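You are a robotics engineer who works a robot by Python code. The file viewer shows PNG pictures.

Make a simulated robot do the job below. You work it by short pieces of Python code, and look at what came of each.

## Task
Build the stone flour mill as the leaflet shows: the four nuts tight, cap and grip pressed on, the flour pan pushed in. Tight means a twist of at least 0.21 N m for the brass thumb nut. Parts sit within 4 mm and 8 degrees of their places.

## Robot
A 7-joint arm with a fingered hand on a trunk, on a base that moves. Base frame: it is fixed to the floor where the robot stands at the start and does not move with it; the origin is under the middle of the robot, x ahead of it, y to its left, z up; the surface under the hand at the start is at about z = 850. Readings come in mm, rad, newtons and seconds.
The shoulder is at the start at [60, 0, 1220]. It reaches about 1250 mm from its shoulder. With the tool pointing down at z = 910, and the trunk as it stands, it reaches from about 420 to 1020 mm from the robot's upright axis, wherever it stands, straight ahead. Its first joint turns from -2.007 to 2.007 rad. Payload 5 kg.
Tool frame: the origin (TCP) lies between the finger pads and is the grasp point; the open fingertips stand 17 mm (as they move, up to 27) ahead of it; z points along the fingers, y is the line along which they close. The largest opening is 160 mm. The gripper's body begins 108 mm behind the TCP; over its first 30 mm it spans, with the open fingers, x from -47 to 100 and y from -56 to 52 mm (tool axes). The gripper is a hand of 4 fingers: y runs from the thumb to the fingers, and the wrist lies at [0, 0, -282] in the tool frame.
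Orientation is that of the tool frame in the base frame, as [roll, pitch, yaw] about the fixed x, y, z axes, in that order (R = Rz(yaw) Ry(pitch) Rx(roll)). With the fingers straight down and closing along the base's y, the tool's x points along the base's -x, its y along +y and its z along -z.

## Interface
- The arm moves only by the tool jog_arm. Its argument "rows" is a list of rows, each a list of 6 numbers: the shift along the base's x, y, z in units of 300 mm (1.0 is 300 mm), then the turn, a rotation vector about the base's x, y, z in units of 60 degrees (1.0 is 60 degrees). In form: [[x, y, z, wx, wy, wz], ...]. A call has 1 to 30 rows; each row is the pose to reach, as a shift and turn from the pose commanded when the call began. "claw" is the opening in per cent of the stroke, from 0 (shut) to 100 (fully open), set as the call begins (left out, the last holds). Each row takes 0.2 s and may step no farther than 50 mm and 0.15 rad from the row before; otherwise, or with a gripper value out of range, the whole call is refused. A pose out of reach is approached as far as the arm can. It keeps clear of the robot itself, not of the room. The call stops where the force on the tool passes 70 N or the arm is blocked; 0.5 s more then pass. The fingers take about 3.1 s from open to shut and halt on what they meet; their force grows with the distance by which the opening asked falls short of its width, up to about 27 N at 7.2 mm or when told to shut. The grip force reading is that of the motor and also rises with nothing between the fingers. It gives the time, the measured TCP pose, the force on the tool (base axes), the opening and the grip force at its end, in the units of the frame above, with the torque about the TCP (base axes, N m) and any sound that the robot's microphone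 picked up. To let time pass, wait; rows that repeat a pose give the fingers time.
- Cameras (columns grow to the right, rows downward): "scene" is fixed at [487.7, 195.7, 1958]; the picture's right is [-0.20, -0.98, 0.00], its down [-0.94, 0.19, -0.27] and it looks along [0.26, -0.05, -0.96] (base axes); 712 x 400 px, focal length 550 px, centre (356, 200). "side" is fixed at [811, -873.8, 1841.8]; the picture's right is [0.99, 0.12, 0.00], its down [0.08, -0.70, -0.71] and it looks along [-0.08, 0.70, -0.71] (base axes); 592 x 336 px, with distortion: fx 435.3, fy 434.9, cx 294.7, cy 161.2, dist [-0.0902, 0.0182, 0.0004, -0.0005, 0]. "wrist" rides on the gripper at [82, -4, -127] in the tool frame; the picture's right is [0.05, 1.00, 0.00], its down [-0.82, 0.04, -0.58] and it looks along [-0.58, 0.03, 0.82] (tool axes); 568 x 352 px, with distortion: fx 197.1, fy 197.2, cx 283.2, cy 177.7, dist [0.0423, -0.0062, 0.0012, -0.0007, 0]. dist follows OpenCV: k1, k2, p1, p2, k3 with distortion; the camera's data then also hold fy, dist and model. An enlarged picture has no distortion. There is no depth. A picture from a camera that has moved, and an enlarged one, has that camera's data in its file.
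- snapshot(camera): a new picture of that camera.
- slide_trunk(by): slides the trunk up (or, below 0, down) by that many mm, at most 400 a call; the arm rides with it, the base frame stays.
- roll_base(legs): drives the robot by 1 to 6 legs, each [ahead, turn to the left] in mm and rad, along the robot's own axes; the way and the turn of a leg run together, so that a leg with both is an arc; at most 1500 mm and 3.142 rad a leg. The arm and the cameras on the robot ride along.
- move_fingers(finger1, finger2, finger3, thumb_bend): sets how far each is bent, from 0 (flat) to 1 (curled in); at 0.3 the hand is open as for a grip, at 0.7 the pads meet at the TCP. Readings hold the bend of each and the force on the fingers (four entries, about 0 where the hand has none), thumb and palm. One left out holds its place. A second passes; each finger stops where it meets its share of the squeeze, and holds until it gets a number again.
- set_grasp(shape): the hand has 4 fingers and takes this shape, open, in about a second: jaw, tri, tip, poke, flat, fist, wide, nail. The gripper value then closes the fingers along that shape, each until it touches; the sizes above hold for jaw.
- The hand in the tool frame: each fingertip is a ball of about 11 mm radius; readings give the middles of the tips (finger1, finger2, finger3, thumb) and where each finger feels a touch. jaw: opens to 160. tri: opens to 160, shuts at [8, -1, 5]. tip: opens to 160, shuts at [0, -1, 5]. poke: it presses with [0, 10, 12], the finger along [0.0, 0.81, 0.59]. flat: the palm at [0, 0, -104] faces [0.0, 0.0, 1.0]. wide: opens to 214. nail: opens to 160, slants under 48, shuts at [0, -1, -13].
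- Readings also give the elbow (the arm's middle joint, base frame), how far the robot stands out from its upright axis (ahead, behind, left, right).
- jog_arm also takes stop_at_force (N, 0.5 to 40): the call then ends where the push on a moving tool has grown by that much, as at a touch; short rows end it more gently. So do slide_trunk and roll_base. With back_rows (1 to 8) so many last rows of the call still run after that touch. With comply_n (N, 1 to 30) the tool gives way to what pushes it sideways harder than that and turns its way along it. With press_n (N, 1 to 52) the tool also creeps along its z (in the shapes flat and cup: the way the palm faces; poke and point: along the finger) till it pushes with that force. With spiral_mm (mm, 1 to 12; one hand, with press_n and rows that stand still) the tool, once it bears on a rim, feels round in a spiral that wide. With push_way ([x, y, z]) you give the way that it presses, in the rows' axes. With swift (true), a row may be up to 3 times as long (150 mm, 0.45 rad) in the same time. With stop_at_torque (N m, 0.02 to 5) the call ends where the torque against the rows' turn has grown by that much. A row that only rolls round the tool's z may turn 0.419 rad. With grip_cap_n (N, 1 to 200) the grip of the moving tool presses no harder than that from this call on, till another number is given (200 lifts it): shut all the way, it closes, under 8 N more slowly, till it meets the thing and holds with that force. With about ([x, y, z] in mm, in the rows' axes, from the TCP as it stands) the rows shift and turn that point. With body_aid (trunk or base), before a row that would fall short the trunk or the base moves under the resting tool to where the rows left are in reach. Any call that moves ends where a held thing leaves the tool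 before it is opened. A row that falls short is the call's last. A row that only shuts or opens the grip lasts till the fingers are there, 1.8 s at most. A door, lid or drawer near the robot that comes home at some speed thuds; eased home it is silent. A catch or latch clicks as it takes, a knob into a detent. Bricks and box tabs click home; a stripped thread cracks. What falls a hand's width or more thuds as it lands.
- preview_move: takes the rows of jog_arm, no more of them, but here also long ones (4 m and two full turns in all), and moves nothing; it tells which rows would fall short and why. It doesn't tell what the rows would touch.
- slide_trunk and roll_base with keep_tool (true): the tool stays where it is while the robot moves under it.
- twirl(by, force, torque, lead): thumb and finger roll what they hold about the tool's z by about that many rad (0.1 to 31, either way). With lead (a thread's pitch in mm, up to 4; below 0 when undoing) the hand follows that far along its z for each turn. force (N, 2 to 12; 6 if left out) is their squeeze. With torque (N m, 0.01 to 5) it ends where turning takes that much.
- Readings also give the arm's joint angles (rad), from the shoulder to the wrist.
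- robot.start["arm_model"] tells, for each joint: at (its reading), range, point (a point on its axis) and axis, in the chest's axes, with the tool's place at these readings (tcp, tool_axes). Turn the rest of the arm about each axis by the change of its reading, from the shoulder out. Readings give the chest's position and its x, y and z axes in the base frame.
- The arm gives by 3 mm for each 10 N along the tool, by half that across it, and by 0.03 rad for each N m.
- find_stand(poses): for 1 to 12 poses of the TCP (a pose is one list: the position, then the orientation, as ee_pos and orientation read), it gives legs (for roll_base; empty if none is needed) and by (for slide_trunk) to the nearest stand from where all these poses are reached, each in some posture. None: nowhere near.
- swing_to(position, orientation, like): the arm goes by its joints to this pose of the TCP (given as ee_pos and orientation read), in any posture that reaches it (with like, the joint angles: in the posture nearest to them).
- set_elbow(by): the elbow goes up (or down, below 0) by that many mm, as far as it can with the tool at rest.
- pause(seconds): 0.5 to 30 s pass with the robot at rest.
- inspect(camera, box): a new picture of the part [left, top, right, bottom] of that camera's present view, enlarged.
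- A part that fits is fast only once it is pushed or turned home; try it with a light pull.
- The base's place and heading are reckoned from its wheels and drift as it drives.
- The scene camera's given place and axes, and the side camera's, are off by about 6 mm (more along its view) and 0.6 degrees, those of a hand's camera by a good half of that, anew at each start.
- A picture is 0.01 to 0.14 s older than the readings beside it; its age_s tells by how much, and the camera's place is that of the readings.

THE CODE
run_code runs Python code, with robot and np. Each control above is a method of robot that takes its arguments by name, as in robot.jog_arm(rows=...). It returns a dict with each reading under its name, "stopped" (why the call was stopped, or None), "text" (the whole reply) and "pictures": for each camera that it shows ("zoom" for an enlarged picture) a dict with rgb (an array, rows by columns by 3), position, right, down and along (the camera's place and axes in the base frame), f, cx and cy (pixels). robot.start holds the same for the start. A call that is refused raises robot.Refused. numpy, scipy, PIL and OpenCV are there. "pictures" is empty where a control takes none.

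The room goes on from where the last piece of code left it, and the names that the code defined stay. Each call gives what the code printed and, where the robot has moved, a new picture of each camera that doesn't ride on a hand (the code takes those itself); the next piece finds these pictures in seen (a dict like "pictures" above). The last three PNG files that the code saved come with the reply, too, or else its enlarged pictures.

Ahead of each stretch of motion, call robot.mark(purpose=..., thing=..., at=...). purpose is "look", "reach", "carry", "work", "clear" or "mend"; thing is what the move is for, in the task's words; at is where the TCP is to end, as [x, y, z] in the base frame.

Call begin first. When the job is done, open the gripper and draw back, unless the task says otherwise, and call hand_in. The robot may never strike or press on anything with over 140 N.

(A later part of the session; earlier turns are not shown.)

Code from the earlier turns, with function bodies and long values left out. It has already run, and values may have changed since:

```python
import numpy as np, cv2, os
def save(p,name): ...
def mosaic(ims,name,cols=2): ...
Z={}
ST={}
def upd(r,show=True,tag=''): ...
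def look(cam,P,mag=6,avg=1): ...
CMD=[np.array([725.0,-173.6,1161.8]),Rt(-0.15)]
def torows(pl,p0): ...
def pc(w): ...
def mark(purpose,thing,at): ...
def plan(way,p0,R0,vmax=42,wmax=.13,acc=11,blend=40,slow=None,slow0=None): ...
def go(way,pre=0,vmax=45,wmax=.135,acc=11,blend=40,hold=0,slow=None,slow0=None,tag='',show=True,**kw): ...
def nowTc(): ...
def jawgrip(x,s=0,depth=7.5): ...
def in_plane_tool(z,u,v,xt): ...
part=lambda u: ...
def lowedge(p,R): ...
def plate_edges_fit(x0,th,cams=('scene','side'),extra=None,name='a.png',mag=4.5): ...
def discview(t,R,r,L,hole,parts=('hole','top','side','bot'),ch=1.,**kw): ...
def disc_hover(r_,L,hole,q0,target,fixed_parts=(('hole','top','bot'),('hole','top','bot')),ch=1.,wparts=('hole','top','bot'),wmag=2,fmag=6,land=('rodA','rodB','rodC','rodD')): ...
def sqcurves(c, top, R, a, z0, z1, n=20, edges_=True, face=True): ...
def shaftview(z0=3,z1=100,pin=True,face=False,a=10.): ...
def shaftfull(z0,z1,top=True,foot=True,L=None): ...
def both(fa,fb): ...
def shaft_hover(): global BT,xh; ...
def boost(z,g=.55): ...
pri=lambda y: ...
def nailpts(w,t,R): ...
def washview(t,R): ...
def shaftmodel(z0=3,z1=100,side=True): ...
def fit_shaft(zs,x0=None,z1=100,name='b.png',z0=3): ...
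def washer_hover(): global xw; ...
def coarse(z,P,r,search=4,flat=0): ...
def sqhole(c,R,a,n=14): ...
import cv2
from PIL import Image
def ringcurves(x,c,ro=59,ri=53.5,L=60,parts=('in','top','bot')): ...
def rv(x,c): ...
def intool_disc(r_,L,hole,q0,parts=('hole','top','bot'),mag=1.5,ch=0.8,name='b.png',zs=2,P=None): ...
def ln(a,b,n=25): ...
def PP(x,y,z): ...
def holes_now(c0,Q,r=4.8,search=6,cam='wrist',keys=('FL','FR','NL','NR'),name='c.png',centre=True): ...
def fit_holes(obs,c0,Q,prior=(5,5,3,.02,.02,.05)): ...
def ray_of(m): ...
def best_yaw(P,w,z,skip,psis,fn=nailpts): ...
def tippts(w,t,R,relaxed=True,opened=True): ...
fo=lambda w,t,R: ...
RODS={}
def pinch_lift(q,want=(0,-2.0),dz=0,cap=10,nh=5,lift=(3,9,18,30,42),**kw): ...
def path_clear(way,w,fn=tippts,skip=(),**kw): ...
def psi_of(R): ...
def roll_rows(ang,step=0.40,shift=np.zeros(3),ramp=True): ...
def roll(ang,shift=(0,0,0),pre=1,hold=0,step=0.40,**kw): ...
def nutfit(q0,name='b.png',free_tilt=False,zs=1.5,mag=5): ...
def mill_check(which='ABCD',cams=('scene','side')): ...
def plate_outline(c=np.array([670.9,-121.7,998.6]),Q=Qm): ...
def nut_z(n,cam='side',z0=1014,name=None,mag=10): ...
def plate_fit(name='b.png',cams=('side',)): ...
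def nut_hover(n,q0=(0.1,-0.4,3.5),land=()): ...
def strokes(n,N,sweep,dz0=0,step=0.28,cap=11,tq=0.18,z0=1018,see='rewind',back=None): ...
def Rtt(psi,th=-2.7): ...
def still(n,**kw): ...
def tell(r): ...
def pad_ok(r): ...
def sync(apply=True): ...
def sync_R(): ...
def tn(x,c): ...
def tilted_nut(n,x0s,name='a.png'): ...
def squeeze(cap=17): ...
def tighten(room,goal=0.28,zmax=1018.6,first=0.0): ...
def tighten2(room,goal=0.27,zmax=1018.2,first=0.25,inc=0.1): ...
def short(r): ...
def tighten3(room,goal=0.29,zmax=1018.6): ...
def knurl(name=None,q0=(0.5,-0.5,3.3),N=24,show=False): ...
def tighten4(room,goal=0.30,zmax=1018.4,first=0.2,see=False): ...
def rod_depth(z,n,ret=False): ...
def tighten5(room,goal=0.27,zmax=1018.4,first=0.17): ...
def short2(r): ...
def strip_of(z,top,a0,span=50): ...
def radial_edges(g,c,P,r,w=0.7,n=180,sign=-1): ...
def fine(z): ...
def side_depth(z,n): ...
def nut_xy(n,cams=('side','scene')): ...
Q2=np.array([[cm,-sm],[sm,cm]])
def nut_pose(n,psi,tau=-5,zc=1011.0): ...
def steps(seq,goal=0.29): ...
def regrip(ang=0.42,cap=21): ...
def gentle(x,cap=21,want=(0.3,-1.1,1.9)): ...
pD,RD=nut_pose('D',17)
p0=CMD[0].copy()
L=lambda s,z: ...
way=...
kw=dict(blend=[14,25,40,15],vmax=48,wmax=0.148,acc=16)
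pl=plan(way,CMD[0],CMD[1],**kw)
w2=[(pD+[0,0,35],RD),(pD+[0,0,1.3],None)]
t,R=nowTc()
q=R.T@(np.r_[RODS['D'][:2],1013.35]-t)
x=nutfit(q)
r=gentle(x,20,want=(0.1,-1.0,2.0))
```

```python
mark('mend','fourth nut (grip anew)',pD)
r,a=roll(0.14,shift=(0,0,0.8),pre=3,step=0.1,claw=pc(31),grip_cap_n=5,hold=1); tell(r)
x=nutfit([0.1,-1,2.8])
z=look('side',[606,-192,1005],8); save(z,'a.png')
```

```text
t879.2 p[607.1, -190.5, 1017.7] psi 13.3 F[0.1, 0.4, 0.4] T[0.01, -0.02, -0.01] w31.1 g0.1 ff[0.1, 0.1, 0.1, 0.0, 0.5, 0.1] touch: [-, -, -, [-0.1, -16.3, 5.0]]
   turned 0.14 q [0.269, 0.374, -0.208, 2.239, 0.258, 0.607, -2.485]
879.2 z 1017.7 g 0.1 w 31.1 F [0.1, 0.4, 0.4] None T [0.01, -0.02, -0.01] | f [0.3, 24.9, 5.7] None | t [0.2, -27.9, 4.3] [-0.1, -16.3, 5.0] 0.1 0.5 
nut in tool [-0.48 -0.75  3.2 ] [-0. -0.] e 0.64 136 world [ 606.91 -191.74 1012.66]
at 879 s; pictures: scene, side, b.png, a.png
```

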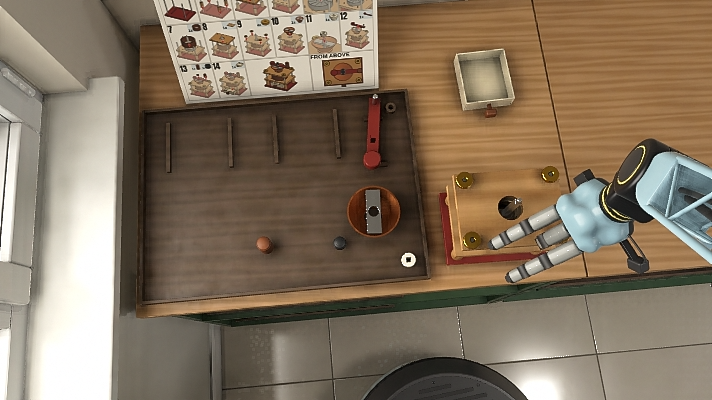

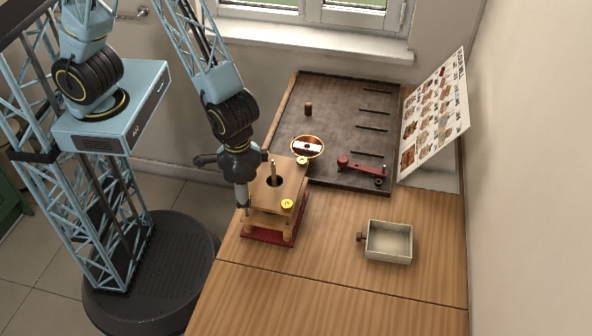

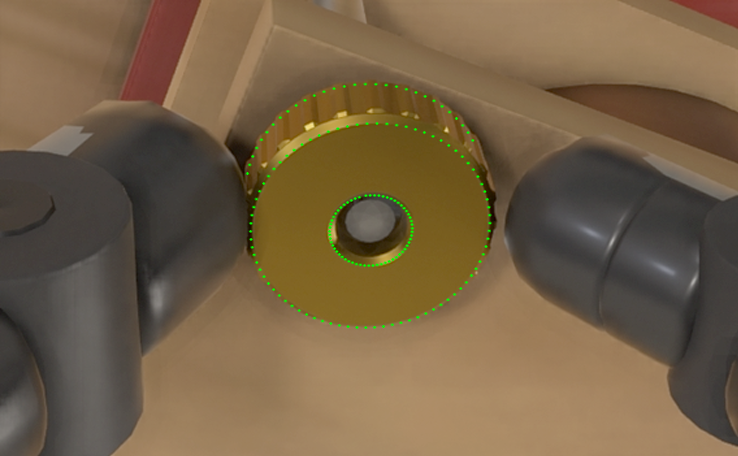

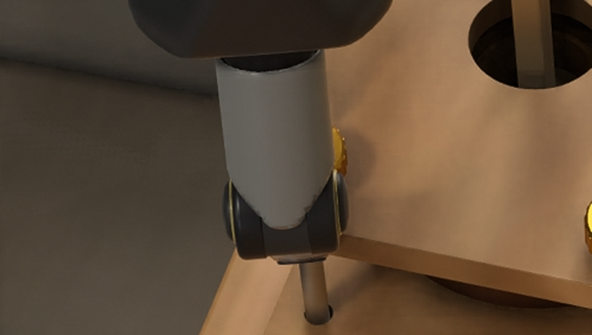

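```python
mark('work','fourth nut (check tight)',pD)
r=gentle(x,20,want=(0.0,-0.9,2.7))
ft=r['fingertips']
if r['grip_force']>17 and abs(r['mean force'][2])<3.5:
    Ts=steps([0.2,0.09,0.07,0.06],goal=0.285)
```

```text
883.0 z 1015.3 g 20.3 w 22.6 F [-3.2, -1.0, 0.8] [-1.23, -0.4, 0.3] T [0.01, 0.0, 0.05] | f [-0.5, 17.5, 5.2] [-0.3, 14.0, 4.8] | t [1.1, -23.0, 2.8] [-0.2, -16.6, 4.1] 16.6 16.6 
 t884.1 p[606.0, -189.4, 1016.6] psi 2.0 F[-1.5, -0.2, 1.8] T[0.13, 0.02, 0.04] w22.3 g20.4 ff[0.0, 16.0, 0.0, 0.0, 15.5, 0.1] touch: [-, [0.0, 13.4, 5.5], -, [-1.4, -15.7, 4.5]]
   turned -0.20 q [0.25, 0.372, -0.239, 2.246, 0.302, 0.599, -2.335]
     z 1016.6 Fz 1.8 Tz 0.04 tips [ 0.3 17.3  2.9] [  0.2 -21.6   2.5]
 t884.7 p[607.5, -190.7, 1018.1] psi -3.3 F[-1.2, 0.1, 7.5] T[0.13, -0.02, 0.07] w22.3 g19.7 ff[0.1, 18.2, 0.0, 0.0, 15.6, 0.0] touch: [-, [0.6, 12.5, 7.8], -, [0.3, -16.0, 4.9]]
   turned -0.09 q [0.234, 0.368, -0.255, 2.25, 0.318, 0.595, -2.257]
     z 1018.1 Fz 7.5 Tz 0.07 tips [-0.1 14.6  2.4] [  0.2 -21.6   2.5]
 t885.6 p[607.1, -190.4, 1020.0] psi -7.6 F[-0.7, -2.3, 7.9] T[0.04, -0.01, 0.04] w21.0 g5.5 ff[0.0, 5.7, 0.0, 0.0, 5.3, 0.0] touch: [-, [0.6, 13.6, 8.4], -, [0.0, -16.0, 5.8]]
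   turned -0.07 q [0.23, 0.363, -0.265, 2.255, 0.337, 0.59, -2.206]
     z 1020.0 Fz 7.9 Tz 0.04 tips [-0.1 16.8  5.4] [  0.2 -21.6   2.5]
[0.04, 0.07, 0.04] -7.06422739549457
at 886 s; pictures: scene, side
```

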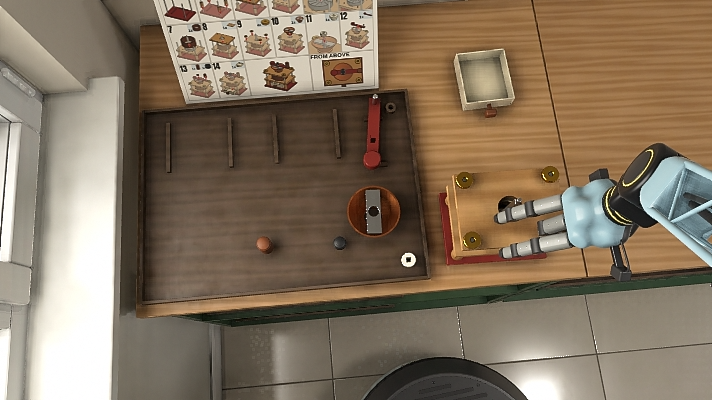

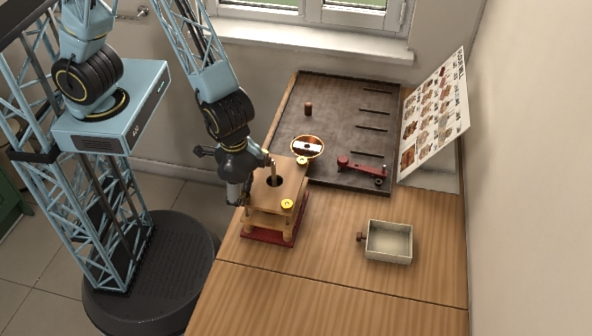

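```python
mark('mend','fourth nut (grip anew)',pD)
r,a=roll(0.38,shift=(0,0,0.0),pre=3,step=0.15,claw=pc(38),grip_cap_n=5,hold=1); tell(r)
x=nutfit([0.1,-1,2.8],name=None)
ks=[k for k,z in Z.items() if z['cam']=='wrist' and z.get('pose') in('t870.0','t879.2','t%.1f'%ST['clock'],'t821.4','t827.7') and z['f']>800]
ims=[]
for k in ks:
    z=Z[k]; xx,e,kk,im=rod_depth(z,'D'); o=fine(z); R=z['T'][1]; ux=R[:2,0]
    print(z['pose'],'psi %.1f'%psi_of(R),'depth %.3f %.3f'%tuple(2.1+((o['rod'][1:]-o[m][1:])@ux)/(82/131) for m in('hole','rim')))
    S=strip_of(z,xx[:3],np.radians(-150),75); S=np.clip(S/np.percentile(S,99)*255,0,255).astype(np.uint8)
    ims.append(cv2.cvtColor(cv2.resize(S,(1500,120)),cv2.COLOR_GRAY2RGB))
Image.fromarray(np.vstack(ims)).save('a.png')
```

```text
t889.6 p[607.0, -188.9, 1015.7] psi 14.5 F[0.1, -0.3, 0.7] T[-0.04, -0.02, 0.0] w36.8 g0.1 ff[0.1, 0.1, 0.0, 0.1, 0.0, 0.0] 
   turned 0.38 q [0.295, 0.375, -0.18, 2.234, 0.244, 0.613, -2.494]
889.6 z 1015.7 g 0.1 w 36.8 F [0.1, -0.3, 0.7] None T [-0.04, -0.02, 0.0] | f [0.0, 28.7, 5.5] None | t [0.0, -31.1, 4.1] None 0.1 0.0 
nut in tool [ 1.17 -0.68  2.07] [-0. -0.] e 0.57 135 world [ 606.46 -191.11 1013.49]
t821.4 psi 97.6 depth 2.150 2.170
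t827.7 psi 76.4 depth 2.080 2.148
t870.0 psi 16.3 depth 2.111 2.445
t879.2 psi 13.3 depth 2.176 2.212
t889.6 psi 14.5 depth 2.463 2.367
at 890 s; pictures: scene, side, a.png
```

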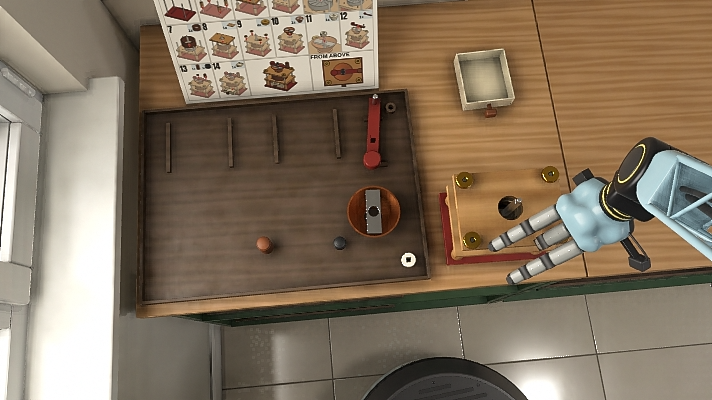

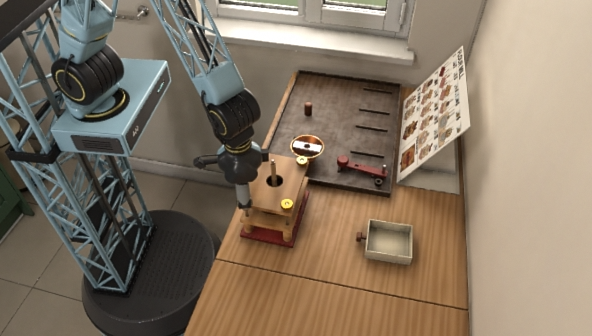

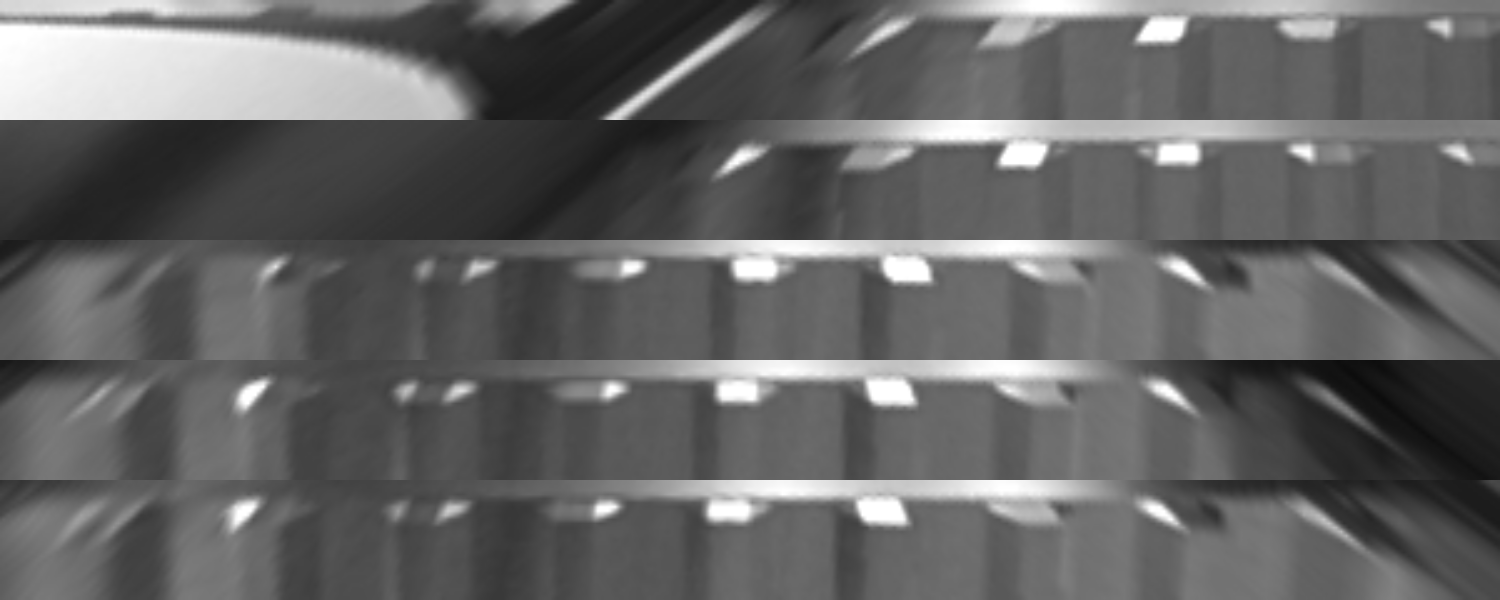

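```python
mark('work','fourth nut (check tight)',pD)
d=CMD[1]@np.array([0.7,0.3,0.3])
r=go((CMD[0]+d,None),hold=4,claw=0,grip_cap_n=5,show=False); tell(r)
r=still(2,claw=0,grip_cap_n=11); tell(r)
```

```text
891.5 z 1015.5 g 4.0 w 21.6 F [0.2, 0.8, -0.2] [-0.54, 0.41, 2.31] T [0.04, 0.05, 0.0] | f [0.1, 19.0, 5.7] [-0.5, 13.1, 6.3] | t [-0.6, -24.5, 3.0] [1.3, -17.1, 3.3] 2.5 1.1 
892.4 z 1015.8 g 11.1 w 19.5 F [0.0, 0.6, -0.9] [-0.4, 0.29, 2.12] T [-0.02, 0.02, 0.08] | f [-0.7, 17.4, 6.7] [-1.4, 13.0, 5.6] | t [0.0, -23.8, 4.1] [1.1, -16.5, 3.6] 9.5 8.9
at 892 s; pictures: scene, side
```

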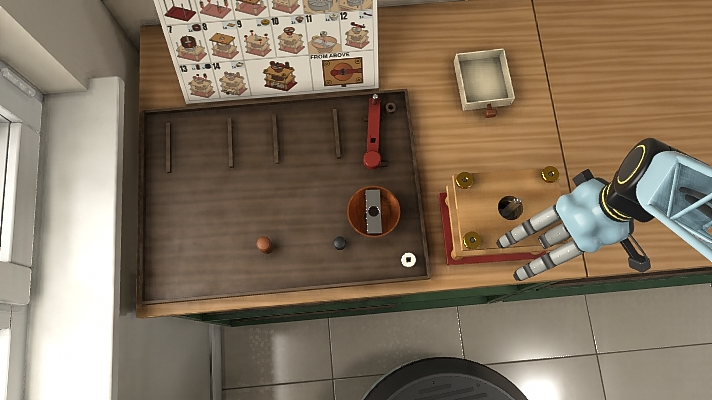

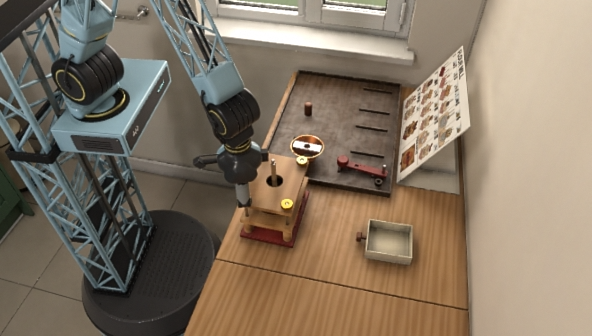

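```python
ims=[]
for i in range(2):
    r=robot.pause(seconds=0.5); upd(r,False); tell(r)
    z=look('wrist',np.r_[RODS['D'][:2],1011],5); ims.append(boost(z,0.6)['rgb'])
ims.append(boost(look('scene',np.r_[RODS['D'][:2],1010],7),0.7)['rgb'][:352,:568])
ims.append(cv2.resize(boost(look('side',np.r_[RODS['D'][:2],1005],9),0.7)['rgb'],(568,352)))
mosaic(ims,'a.png',cols=2); print(r['text'])
```

```text
893.1 z 1015.4 g 11.3 w 20.5 F [-0.2, 0.4, -0.5] [-0.09, 0.79, 1.95] T [-0.01, -0.01, 0.04] | f [-0.7, 17.4, 6.7] [-1.2, 13.1, 6.2] | t [-0.3, -23.0, 3.5] [1.0, -16.5, 3.4] 9.4 8.6 
893.6 z 1015.5 g 11.2 w 20.2 F [-0.8, 1.4, 0.3] [-0.64, 0.36, 1.56] T [0.0, 0.03, 0.06] | f [-0.1, 17.8, 4.7] [-0.8, 13.3, 5.9] | t [-0.3, -23.0, 3.5] [0.7, -17.3, 3.8] 9.5 8.1 
clock: 893.6
ee_pos: [606.0, -188.5, 1015.5]
orientation: [3.044, 0.003, -2.89]
wrist_force: [-0.8, 1.4, 0.3]
mean force: [-0.64, 0.36, 1.56]
ft_torque: [0.0, 0.03, 0.06]
grip_width: 20.2
grip_force: 11.2
shape: tip
bend: [0.27, 0.67, 0.26, 0.64]
finger forces: [0.1, 9.5, 0.0, 0.1, 8.1, 0.0]
fingertips: [[29.8, 95.3, 4.0], [-0.1, 17.8, 4.7], [-30.1, 95.0, 5.5], [-0.3, -23.0, 3.5]]
touch: [-, [-0.8, 13.3, 5.9], -, [0.7, -17.3, 3.8]]
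joint angles: [0.295, 0.375, -0.18, 2.238, 0.244, 0.609, -2.494]
elbow: [380.5, -71.8, 1670.5]
trunk travel left (down, up): [-576.0, 414.0]
robot x, y, heading: [108.4, -0.7, -0.007]
stands out: [573.0, 310.0, 350.0, 350.0]
chest position: [109.6, -0.4, 1221.1]
chest axes: [[1.0, -0.0012, 0.0], [0.0012, 1.0, 0.0], [0.0, 0.0, 1.0]]
at 894 s; pictures: scene, side, a.png
```

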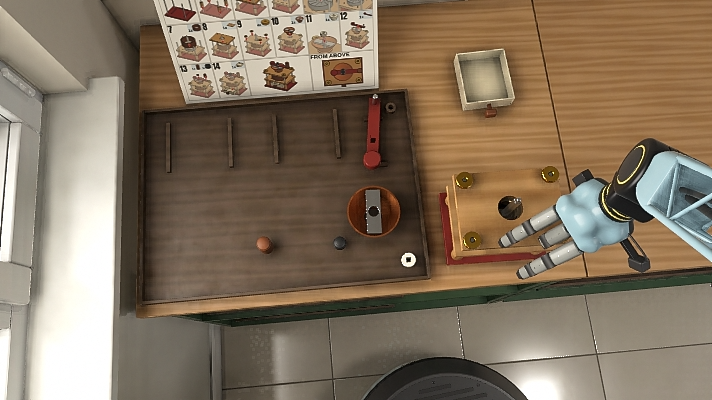

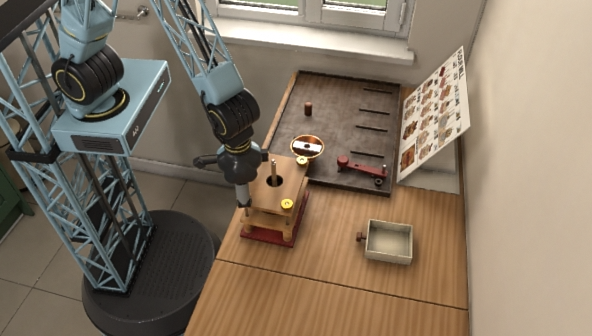

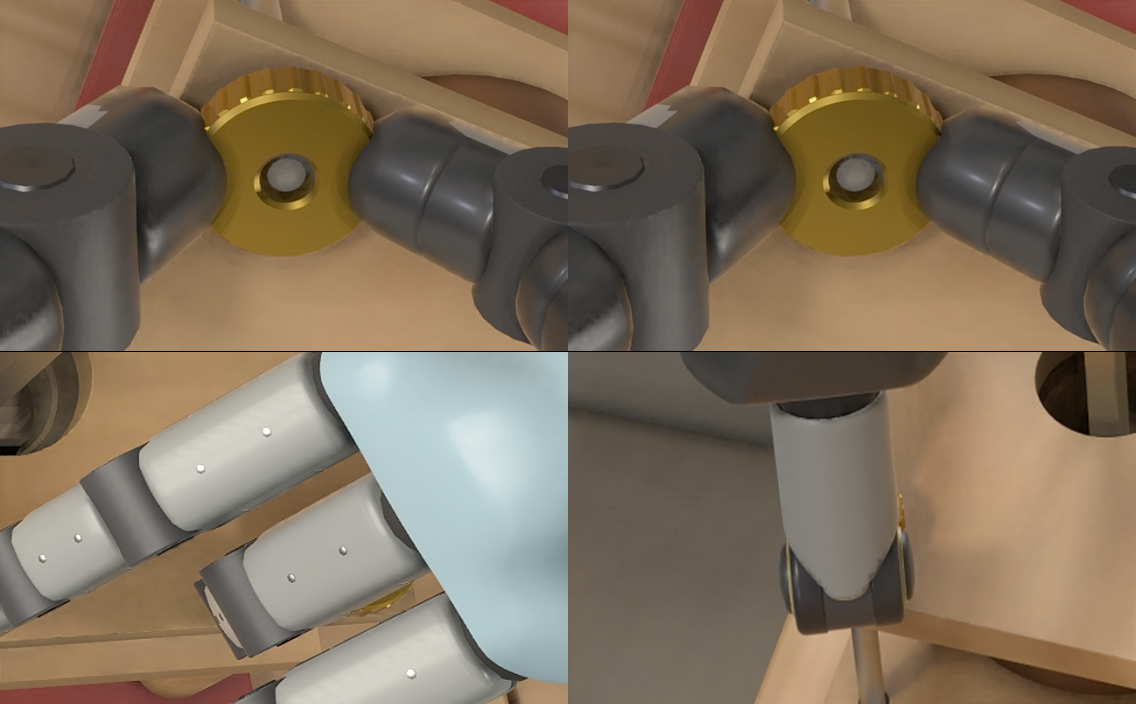

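```python
r=still(2,claw=0,grip_cap_n=18); tell(r)
if r['grip_force']>15:
    Ts=steps([0.16])
    if Ts[-1]>0.11 and ST['ee_pos'][2]<1017.3: Ts=steps([0.1,0.09,0.08],goal=0.285)
```

```text
894.5 z 1017.6 g 8.8 w 21.1 F [-2.6, 2.1, 9.3] [-0.99, 1.06, 4.83] T [0.14, 0.05, 0.08] | f [0.6, 15.3, 3.3] [-0.7, 11.8, 8.2] | t [-0.3, -23.0, 3.5] [1.7, -17.0, 4.3] 18.7 14.2
at 894 s; pictures: scene, side
```

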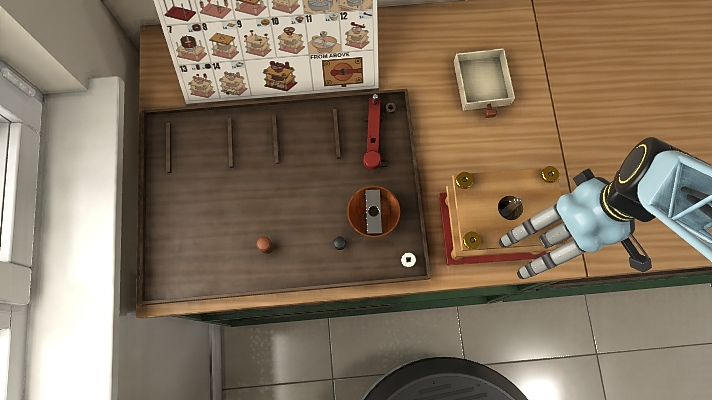

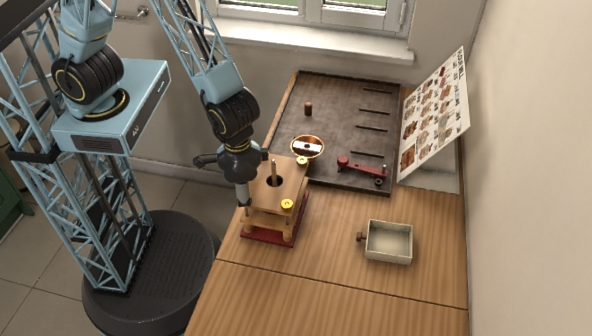

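```python
mark('mend','fourth nut (grip anew)',pD)
Rn=Rtt(15,-4)
r=go((CMD[0]+[0,-0.6,-1.0],Rn),pre=2,hold=2,claw=pc(33),grip_cap_n=5,show=False); tell(r)
x=nutfit([0.1,-1,1.5],name='b.png')
```

```text
898.0 z 1014.9 g 0.0 w 32.9 F [0.4, 0.1, -0.1] [-0.04, -0.24, -0.26] T [-0.03, 0.01, 0.0] | f [0.3, 26.5, 6.1] None | t [-0.1, -28.9, 3.9] None 0.1 0.0 
nut in tool [ 0.43 -0.75  1.23] [-0. -0.] e 0.71 143 world [ 606.48 -191.3  1011.91]
at 898 s; pictures: scene, side, b.png
```

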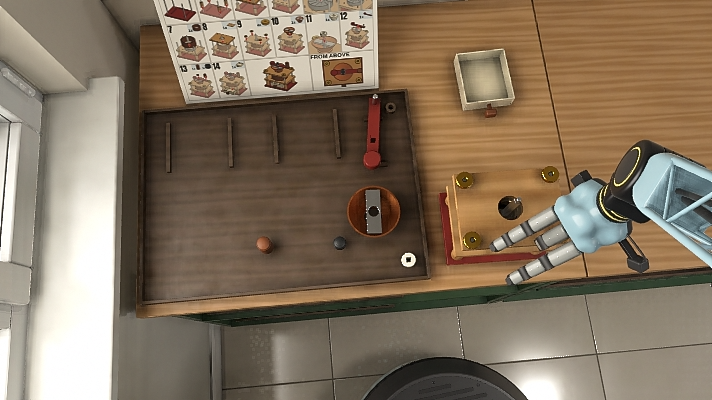

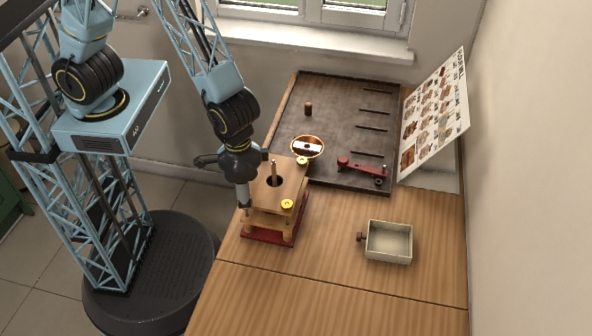

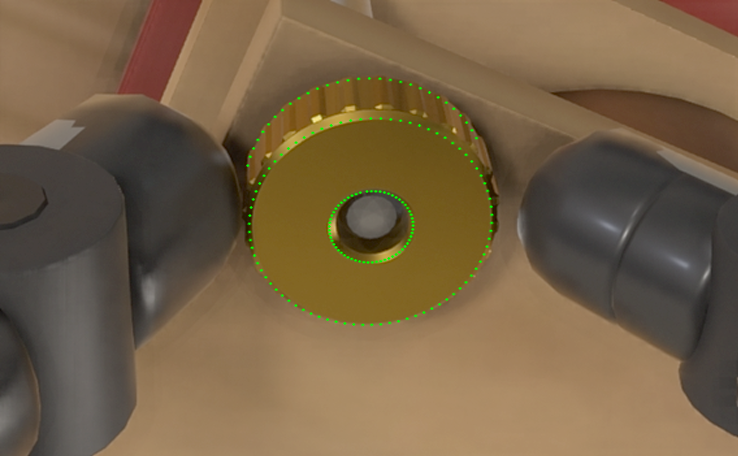

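```python
mark('work','fourth nut (check tight)',pD)
d=CMD[1]@np.array([0.2,0.2,0.5])
r=go((CMD[0]+d,None),hold=3,claw=0,grip_cap_n=5,show=False); tell(r)
r=still(2,claw=0,grip_cap_n=11); tell(r)
r=still(3,claw=0,grip_cap_n=18); tell(r)
```

```text
899.7 z 1014.6 g 4.9 w 21.6 F [-2.5, 1.1, 1.6] [-5.64, 0.59, 6.26] T [-0.01, -0.07, 0.0] | f [-0.1, 17.3, 5.2] [-0.7, 12.2, 5.7] | t [0.4, -25.6, 2.9] [-0.8, -18.0, 3.6] 3.5 2.2 
900.7 z 1014.8 g 11.1 w 18.8 F [-2.3, 4.0, 1.2] [-2.63, 2.36, 4.74] T [0.01, 0.02, 0.03] | f [-0.1, 17.3, 5.2] [-1.6, 11.8, 6.2] | t [-0.2, -24.2, 3.8] [1.6, -16.8, 3.8] 10.6 7.6 
901.8 z 1015.5 g 18.1 w 20.0 F [-5.4, 2.2, 0.1] [-4.7, 1.27, 3.74] T [0.07, -0.07, -0.04] | f [1.0, 15.8, 5.5] [-0.5, 12.5, 6.0] | t [0.3, -22.9, 1.4] [-1.8, -16.9, 2.4] 16.0 12.6
at 902 s; pictures: scene, side
```

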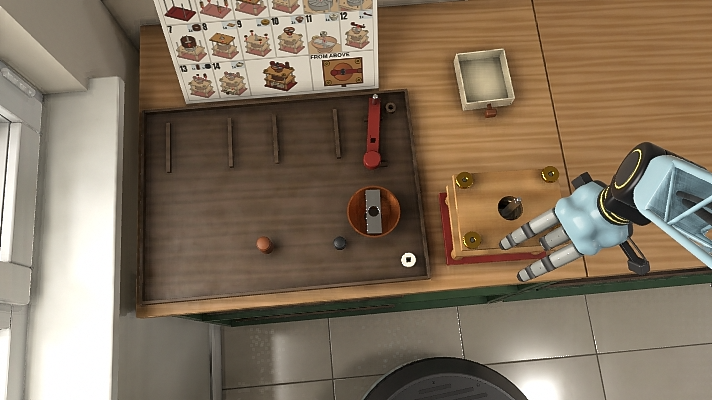

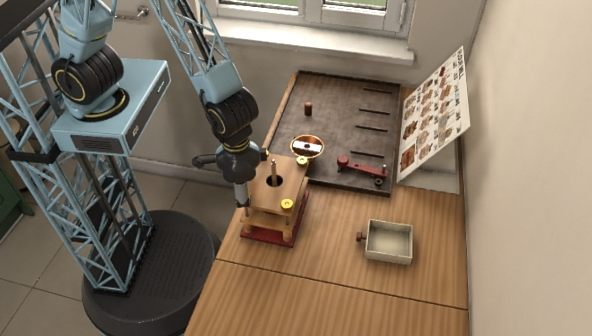

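```python
mark('mend','fourth nut (grip anew)',pD)
r=go((CMD[0]+[0,0,4.2],None),pre=2,hold=1,claw=pc(33),grip_cap_n=5,show=False); tell(r)
r=still(4,claw=0,grip_cap_n=5); tell(r)
```

```text
904.2 z 1018.1 g 0.1 w 33.6 F [-0.1, -0.1, 0.1] None T [0.01, 0.0, 0.02] | f [0.3, 27.0, 6.3] None | t [1.0, -28.9, 4.0] None 0.1 0.1 
906.1 z 1018.1 g 5.1 w 25.5 F [0.1, -1.2, -0.7] [0.05, -0.6, -0.03] T [0.0, 0.02, -0.03] | f [-0.2, 22.2, 6.5] [0.1, 14.4, 7.2] | t [0.1, -27.2, 3.8] [-1.0, -16.6, 4.6] 4.1 5.2
at 906 s; pictures: scene, side
```

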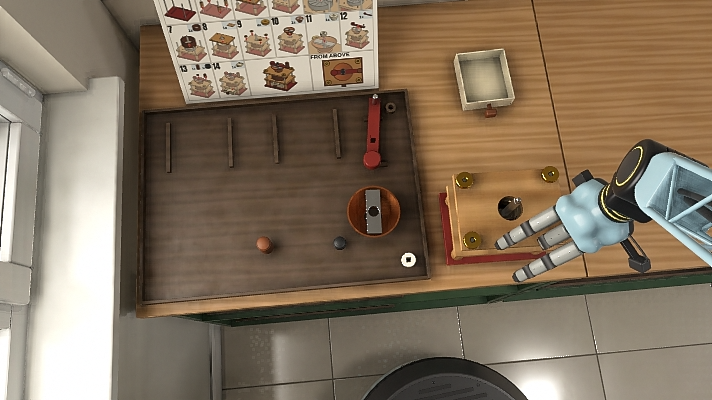

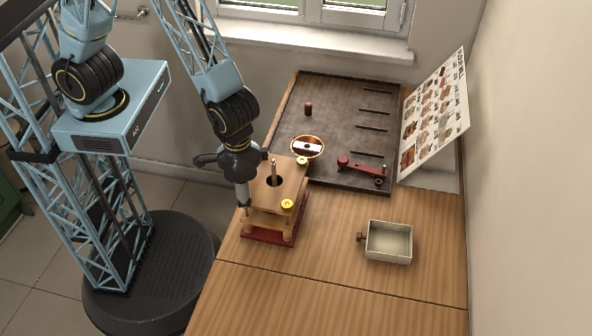

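```python
r=go((CMD[0]+[0,0,-2.5],Rtt(6,-4)),pre=2,hold=1,claw=pc(33),grip_cap_n=5,show=False); tell(r)
x=nutfit([0.1,-1,2.3],name=None)
mark('work','fourth nut (check tight)',pD)
r=still(4,claw=0,grip_cap_n=5); tell(r)
```

```text
908.6 z 1015.8 g 0.1 w 31.3 F [-0.9, -0.2, 0.0] None T [0.07, -0.02, 0.01] | f [0.5, 26.8, 7.4] None | t [-0.1, -28.4, 3.8] None 0.0 0.1 
nut in tool [-0.4  -0.97  2.46] [-0. -0.] e 0.50 131 world [ 607.45 -191.46 1012.09]
910.3 z 1015.5 g 5.1 w 22.6 F [0.1, -1.5, 0.6] [0.25, -0.86, 0.15] T [0.01, -0.01, 0.02] | f [0.7, 21.5, 4.9] [2.0, 13.1, 5.5] | t [-0.2, -24.7, 3.7] [-1.5, -15.7, 4.5] 4.0 5.3
at 910 s; pictures: scene, side, 1921_zoom.png, 1922_zoom.png
```

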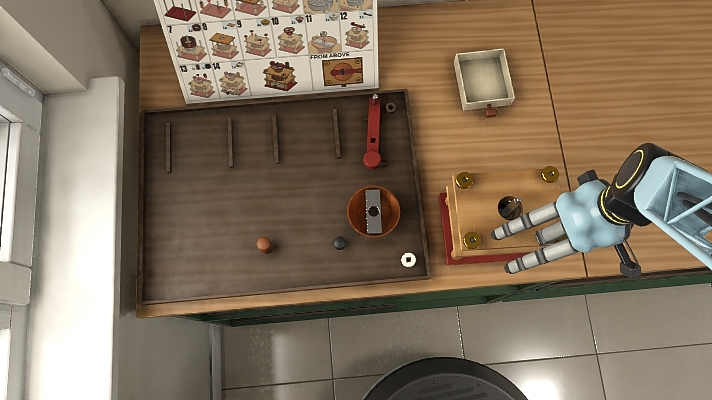

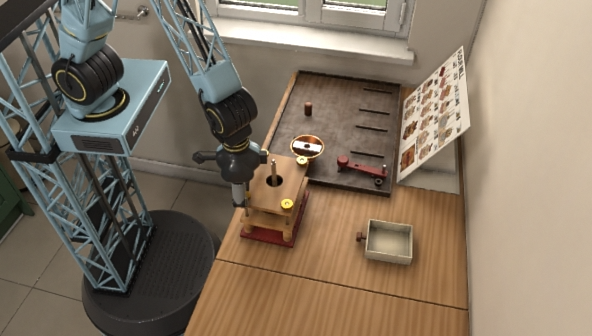

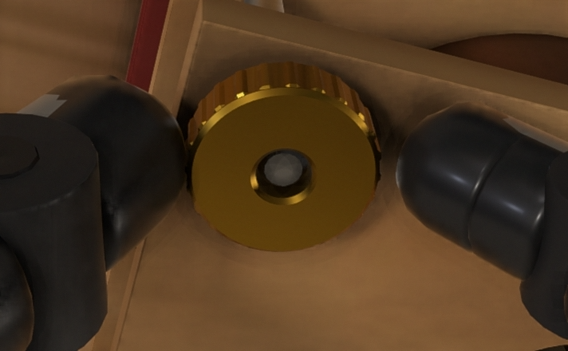

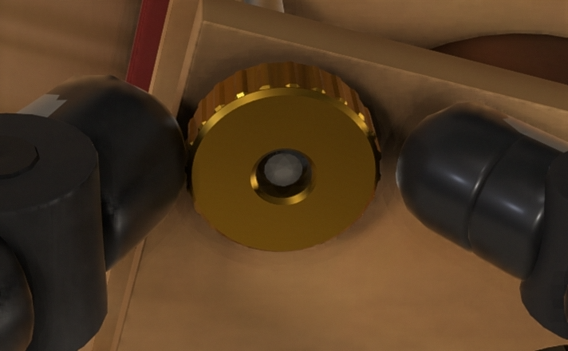

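```python
r=still(2,claw=0,grip_cap_n=11); r=still(2,claw=0,grip_cap_n=20); tell(r)
if r['grip_force']>16: Ts=steps([0.18,0.07,0.06],goal=0.285)
```

```text
911.9 z 1015.4 g 20.7 w 21.0 F [-0.4, -1.6, 0.2] [-0.24, -1.77, 0.32] T [-0.02, -0.02, -0.02] | f [0.6, 17.7, 4.4] [-0.7, 11.7, 4.9] | t [0.0, -21.8, 2.8] [-0.5, -15.9, 4.4] 15.9 17.3 
 t913.7 p[606.3, -191.5, 1014.7] psi -4.1 F[3.0, -0.1, -0.3] T[-0.04, -0.04, 0.16] w21.1 g20.2 ff[0.0, 18.4, 0.0, 0.1, 17.1, 0.1] touch: [-, [0.4, 14.3, 4.8], -, [1.2, -15.3, 4.7]]
   turned -0.18 q [0.243, 0.363, -0.239, 2.264, 0.295, 0.565, -2.218]
     z 1014.7 Fz -0.3 Tz 0.16 tips [ 0.6 17.7  4.4] [  0.  -21.8   2.8]
 t914.2 p[606.2, -191.5, 1014.9] psi -8.1 F[1.8, 0.2, -0.5] T[-0.02, -0.04, 0.28] w21.1 g20.1 ff[0.0, 18.9, 0.0, 0.0, 19.2, 0.1] touch: [-, [-1.5, 14.2, 4.8], -, [1.2, -16.3, 4.0]]
   turned -0.07 q [0.232, 0.361, -0.251, 2.267, 0.305, 0.56, -2.161]
     z 1014.9 Fz -0.5 Tz 0.28 tips [ 0.6 17.7  4.4] [  0.  -21.8   2.8]
 t914.8 p[605.9, -191.4, 1015.0] psi -11.6 F[2.0, -0.4, 0.4] T[-0.01, -0.04, 0.24] w21.0 g20.3 ff[0.1, 19.4, 0.1, 0.0, 18.9, 0.1] touch: [-, [-0.2, 13.4, 5.0], -, [-0.5, -15.9, 4.2]]
   turned -0.06 q [0.22, 0.36, -0.264, 2.271, 0.316, 0.555, -2.11]
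     z 1015.0 Fz 0.4 Tz 0.24 tips [ 0.6 17.7  4.4] [  0.  -21.8   2.8]
[0.16, 0.28, 0.24] -11.761691649055514
at 915 s; pictures: scene, side
```

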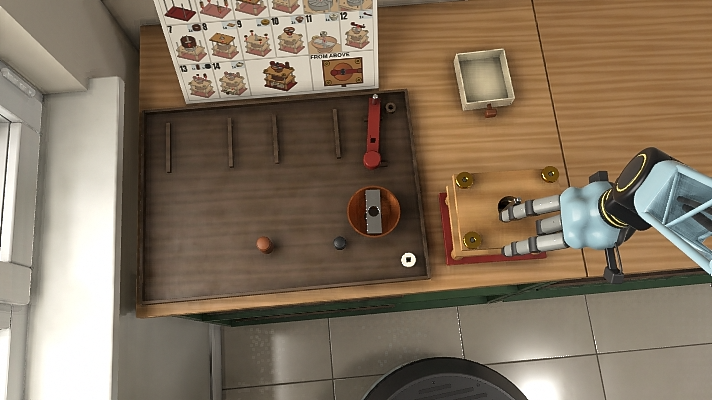

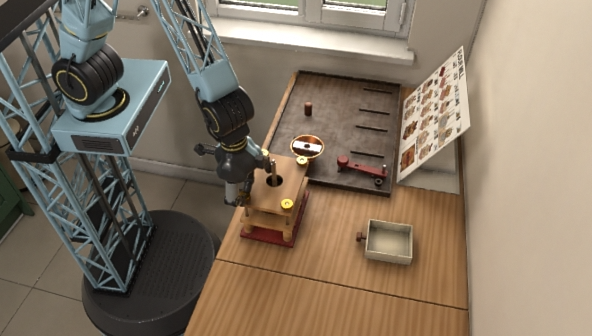

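```python
for i in range(2):
    r=robot.pause(seconds=0.5); upd(r,False); tell(r)
pC,RC=nut_pose('C',-6,tau=-4,zc=1011.5)
p0=CMD[0].copy()
way=[(p0+[0,0,1],Rtt(-4,-4)),(p0+[0,0,45],Rtt(-2,-4)),(np.r_[p0[:2],1104],None),(np.r_[pC[:2],1104],Rtt(-9,-4)),(pC+[0,0,45],Rtt(-8,-4)),(pC+[0,0,0.8],RC)]
kw=dict(blend=[3,14,35,35,14],slow=(12,6),slow0=(35,14))
path_clear(way,42,fn=tippts,skip=('rodC','rodD'),**kw)
for psi in (-4,-6,-8):
    p,R=nut_pose('C',psi,-4,1011.5)
    for nm,q in (('relaxed',[30,95,4.8]),('out',[30,124,-15]),('mid',[30,110,-3])):
        tip=p+R@np.array(q); m=(tip[:2]-[671.0,-122.2])@Q2; print(psi,nm,'gap %.1f'%(np.linalg.norm(np.maximum(abs(m)-5,0))-11),end='; ')
    print()
```

```text
915.3 z 1015.0 g 19.4 w 21.0 F [0.7, -0.7, -0.2] [1.66, -0.51, -0.05] T [0.0, 0.02, 0.26] | f [0.6, 17.7, 4.4] [-0.4, 14.0, 4.8] | t [0.0, -21.8, 2.8] [0.2, -15.4, 4.1] 19.1 18.9 
915.8 z 1015.0 g 20.2 w 21.0 F [2.5, -1.3, 0.0] [1.87, -0.59, -0.1] T [0.0, 0.01, 0.25] | f [0.6, 17.7, 4.4] [-0.5, 13.7, 5.2] | t [0.0, -21.8, 2.8] [0.1, -16.1, 4.0] 19.1 18.9 
14 {'mill': (1.2, 1, [606.0, -191.0, 1015.0]), 'shaft': (3.2, 13, [606.0, -191.0, 1015.0]), 'nutD': (4.3, 0, [606.0, -191.0, 1015.0]), 'nutA': (23.1, 2, [606.0, -191.0, 1015.0]), 'nutC': (4.4, 0, [716.0, -206.0, 1017.0]), 'nutB': (24.8, 3, [716.0, -206.0, 1017.0])}
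-4 relaxed gap 7.5; -4 out gap 29.9; -4 mid gap 18.2; 
-6 relaxed gap 10.9; -6 out gap 32.6; -6 mid gap 21.2; 
-8 relaxed gap 14.3; -8 out gap 35.4; -8 mid gap 24.3;
at 916 s; pictures: scene, side
```

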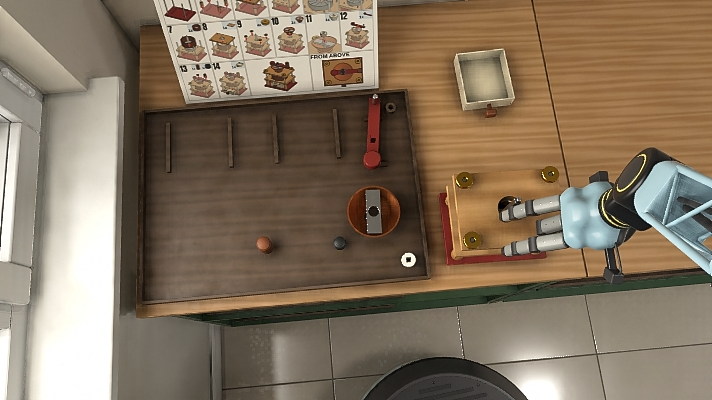

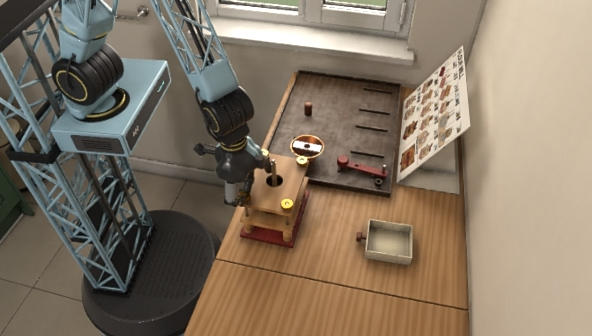

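```python
mark('reach','third nut (far right), to check it is tight',pC)
r=go(way,pre=0,hold=1,claw=pc(40),grip_cap_n=5,**kw); tell(r)
t,R=nowTc(); q=R.T@(np.r_[RODS['C'][:2],1013.35]-t); print('expected',np.round(q,2))
x=nutfit(q)
```

```text
t918.9 p[715.4, -205.4, 1018.1] psi -6.6 F[-0.2, -0.4, -0.3] T[0.04, -0.02, -0.01] w42.2 g0.2 ff[0.0, 0.0, 0.0, 0.0, 0.0, 0.0] err[-0.6  0.2  1.4] [ 0.02 -0.23 -0.62] 
918.9 z 1018.1 g 0.2 w 42.2 F [-0.2, -0.4, -0.3] None T [0.04, -0.02, -0.01] | f [0.3, 30.1, 5.8] None | t [0.2, -33.1, 4.6] None 0.0 0.0 
expected [1.48 0.54 3.68]
nut in tool [ 3.85 -0.05  0.42] [-0. -0.] e 0.38 112 world [ 713.24 -207.01 1016.56]
at 919 s; pictures: scene, side, b.png
```

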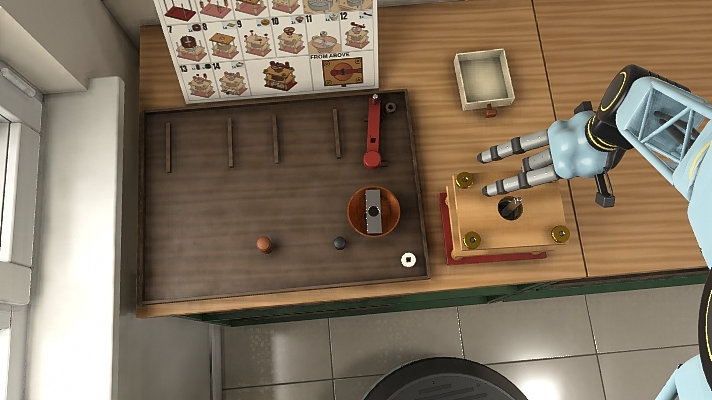

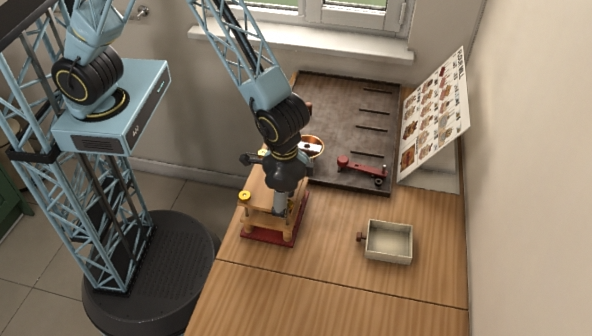

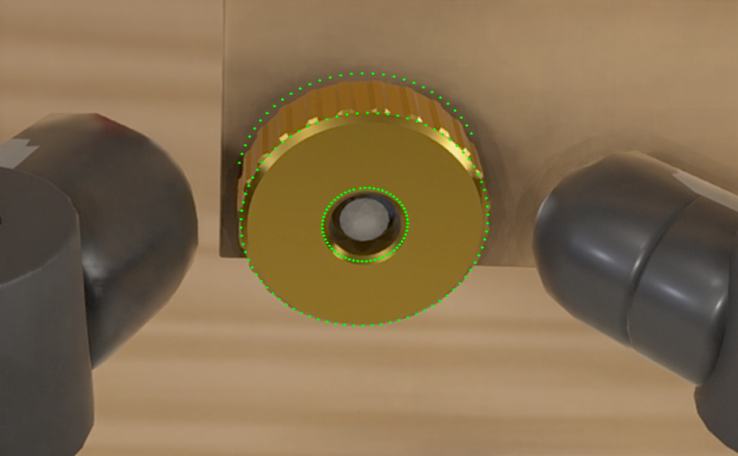

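```python
for q0 in ([0.3,-0.2,3.9],[-0.5,-0.2,3.9]):
    x=nutfit(q0,zs=0.15)
zc=look('wrist',np.r_[RODS['C'][:2],1013.4],5,avg=2); xx,e,k,im=rod_depth(zc,'C'); t,R=nowTc(); print(np.round(R.T@(xx[:3]-t),2),np.round(xx[3:],2),e,k); Image.fromarray(im).save('a.png')
```

```text
nut in tool [1.22 0.27 3.95] [-0. -0.] e 0.70 144 world [ 715.93 -206.73 1013.06]
nut in tool [1.18 0.25 3.98] [-0. -0.] e 0.66 146 world [ 715.97 -206.76 1013.04]
[1.41 0.11 3.5 ] [ 2.28 14.16  5.12  2.98] 0.23178330136969558 216
at 919 s; pictures: b.png, a.png
```

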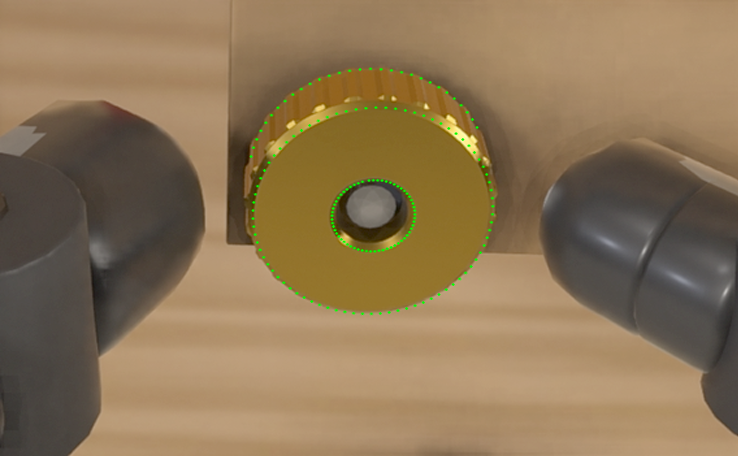

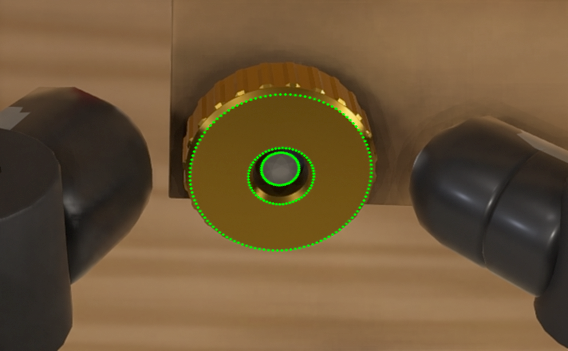

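```python
mark('work','third nut (check tight)',pC)
r=gentle([1.1,0.2,4.0],20,want=(0.1,-1.0,2.3))
if r['grip_force']>17 and abs(r['mean force'][2])<3.5:
    Ts=steps([0.2,0.08,0.08,0.07],goal=0.285)
```

```text
923.2 z 1015.4 g 19.8 w 25.4 F [-3.1, 0.3, 1.1] [-0.94, 0.24, 0.03] T [0.0, 0.03, 0.01] | f [0.0, 19.5, 5.9] [-1.7, 11.8, 4.4] | t [0.5, -26.5, 3.6] [0.6, -17.2, 3.9] 17.9 17.4 
 t924.3 p[714.1, -204.0, 1015.6] psi -17.6 F[-3.6, 1.4, 0.0] T[0.0, 0.01, 0.07] w24.6 g19.6 ff[0.0, 18.5, 0.0, 0.0, 17.9, 0.0] touch: [-, [-1.8, 12.1, 5.3], -, [-0.9, -16.8, 4.8]]
   turned -0.20 q [0.164, 0.508, -0.278, 2.011, 0.335, 0.674, -1.939]
     z 1015.6 Fz 0.0 Tz 0.07 tips [ 0.  19.5  5.9] [  0.5 -26.5   3.6]
 t925.0 p[714.2, -204.0, 1015.5] psi -22.1 F[-3.7, 3.0, 0.5] T[0.0, 0.04, 0.13] w24.9 g20.2 ff[0.0, 19.5, 0.0, 0.1, 17.5, 0.0] touch: [-, [-1.3, 12.8, 6.1], -, [-0.9, -16.2, 3.7]]
   turned -0.08 q [0.152, 0.506, -0.291, 2.016, 0.351, 0.667, -1.874]
     z 1015.5 Fz 0.5 Tz 0.13 tips [ 0.  19.5  5.9] [  0.5 -26.5   3.6]
 t925.7 p[714.3, -204.0, 1015.5] psi -26.7 F[-3.2, 4.3, -0.2] T[0.03, 0.02, 0.13] w24.8 g19.9 ff[0.0, 20.0, 0.0, 0.0, 16.7, 0.1] touch: [-, [-1.7, 13.2, 5.7], -, [-1.4, -17.8, 3.9]]
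   turned -0.08 q [0.14, 0.508, -0.307, 2.018, 0.367, 0.667, -1.808]
     z 1015.5 Fz -0.2 Tz 0.13 tips [ 0.  19.5  5.9] [  0.5 -26.5   3.6]
 t926.5 p[713.5, -202.2, 1019.9] psi -30.8 F[-7.8, 5.4, 13.3] T[0.03, 0.04, 0.06] w21.0 g12.9 ff[0.0, 17.3, 0.0, 0.0, 16.6, 0.0] touch: [-, [-1.8, 12.4, 13.4], -, [-1.1, -16.4, 7.2]]
   turned -0.07 q [0.127, 0.499, -0.325, 2.025, 0.379, 0.665, -1.747]
     z 1019.9 Fz 13.3 Tz 0.06 tips [-0.1 14.7  5.5] [  0.3 -20.7   1.8]
[0.07, 0.13, 0.13, 0.06] -30.637185190625402
at 926 s; pictures: scene, side
```

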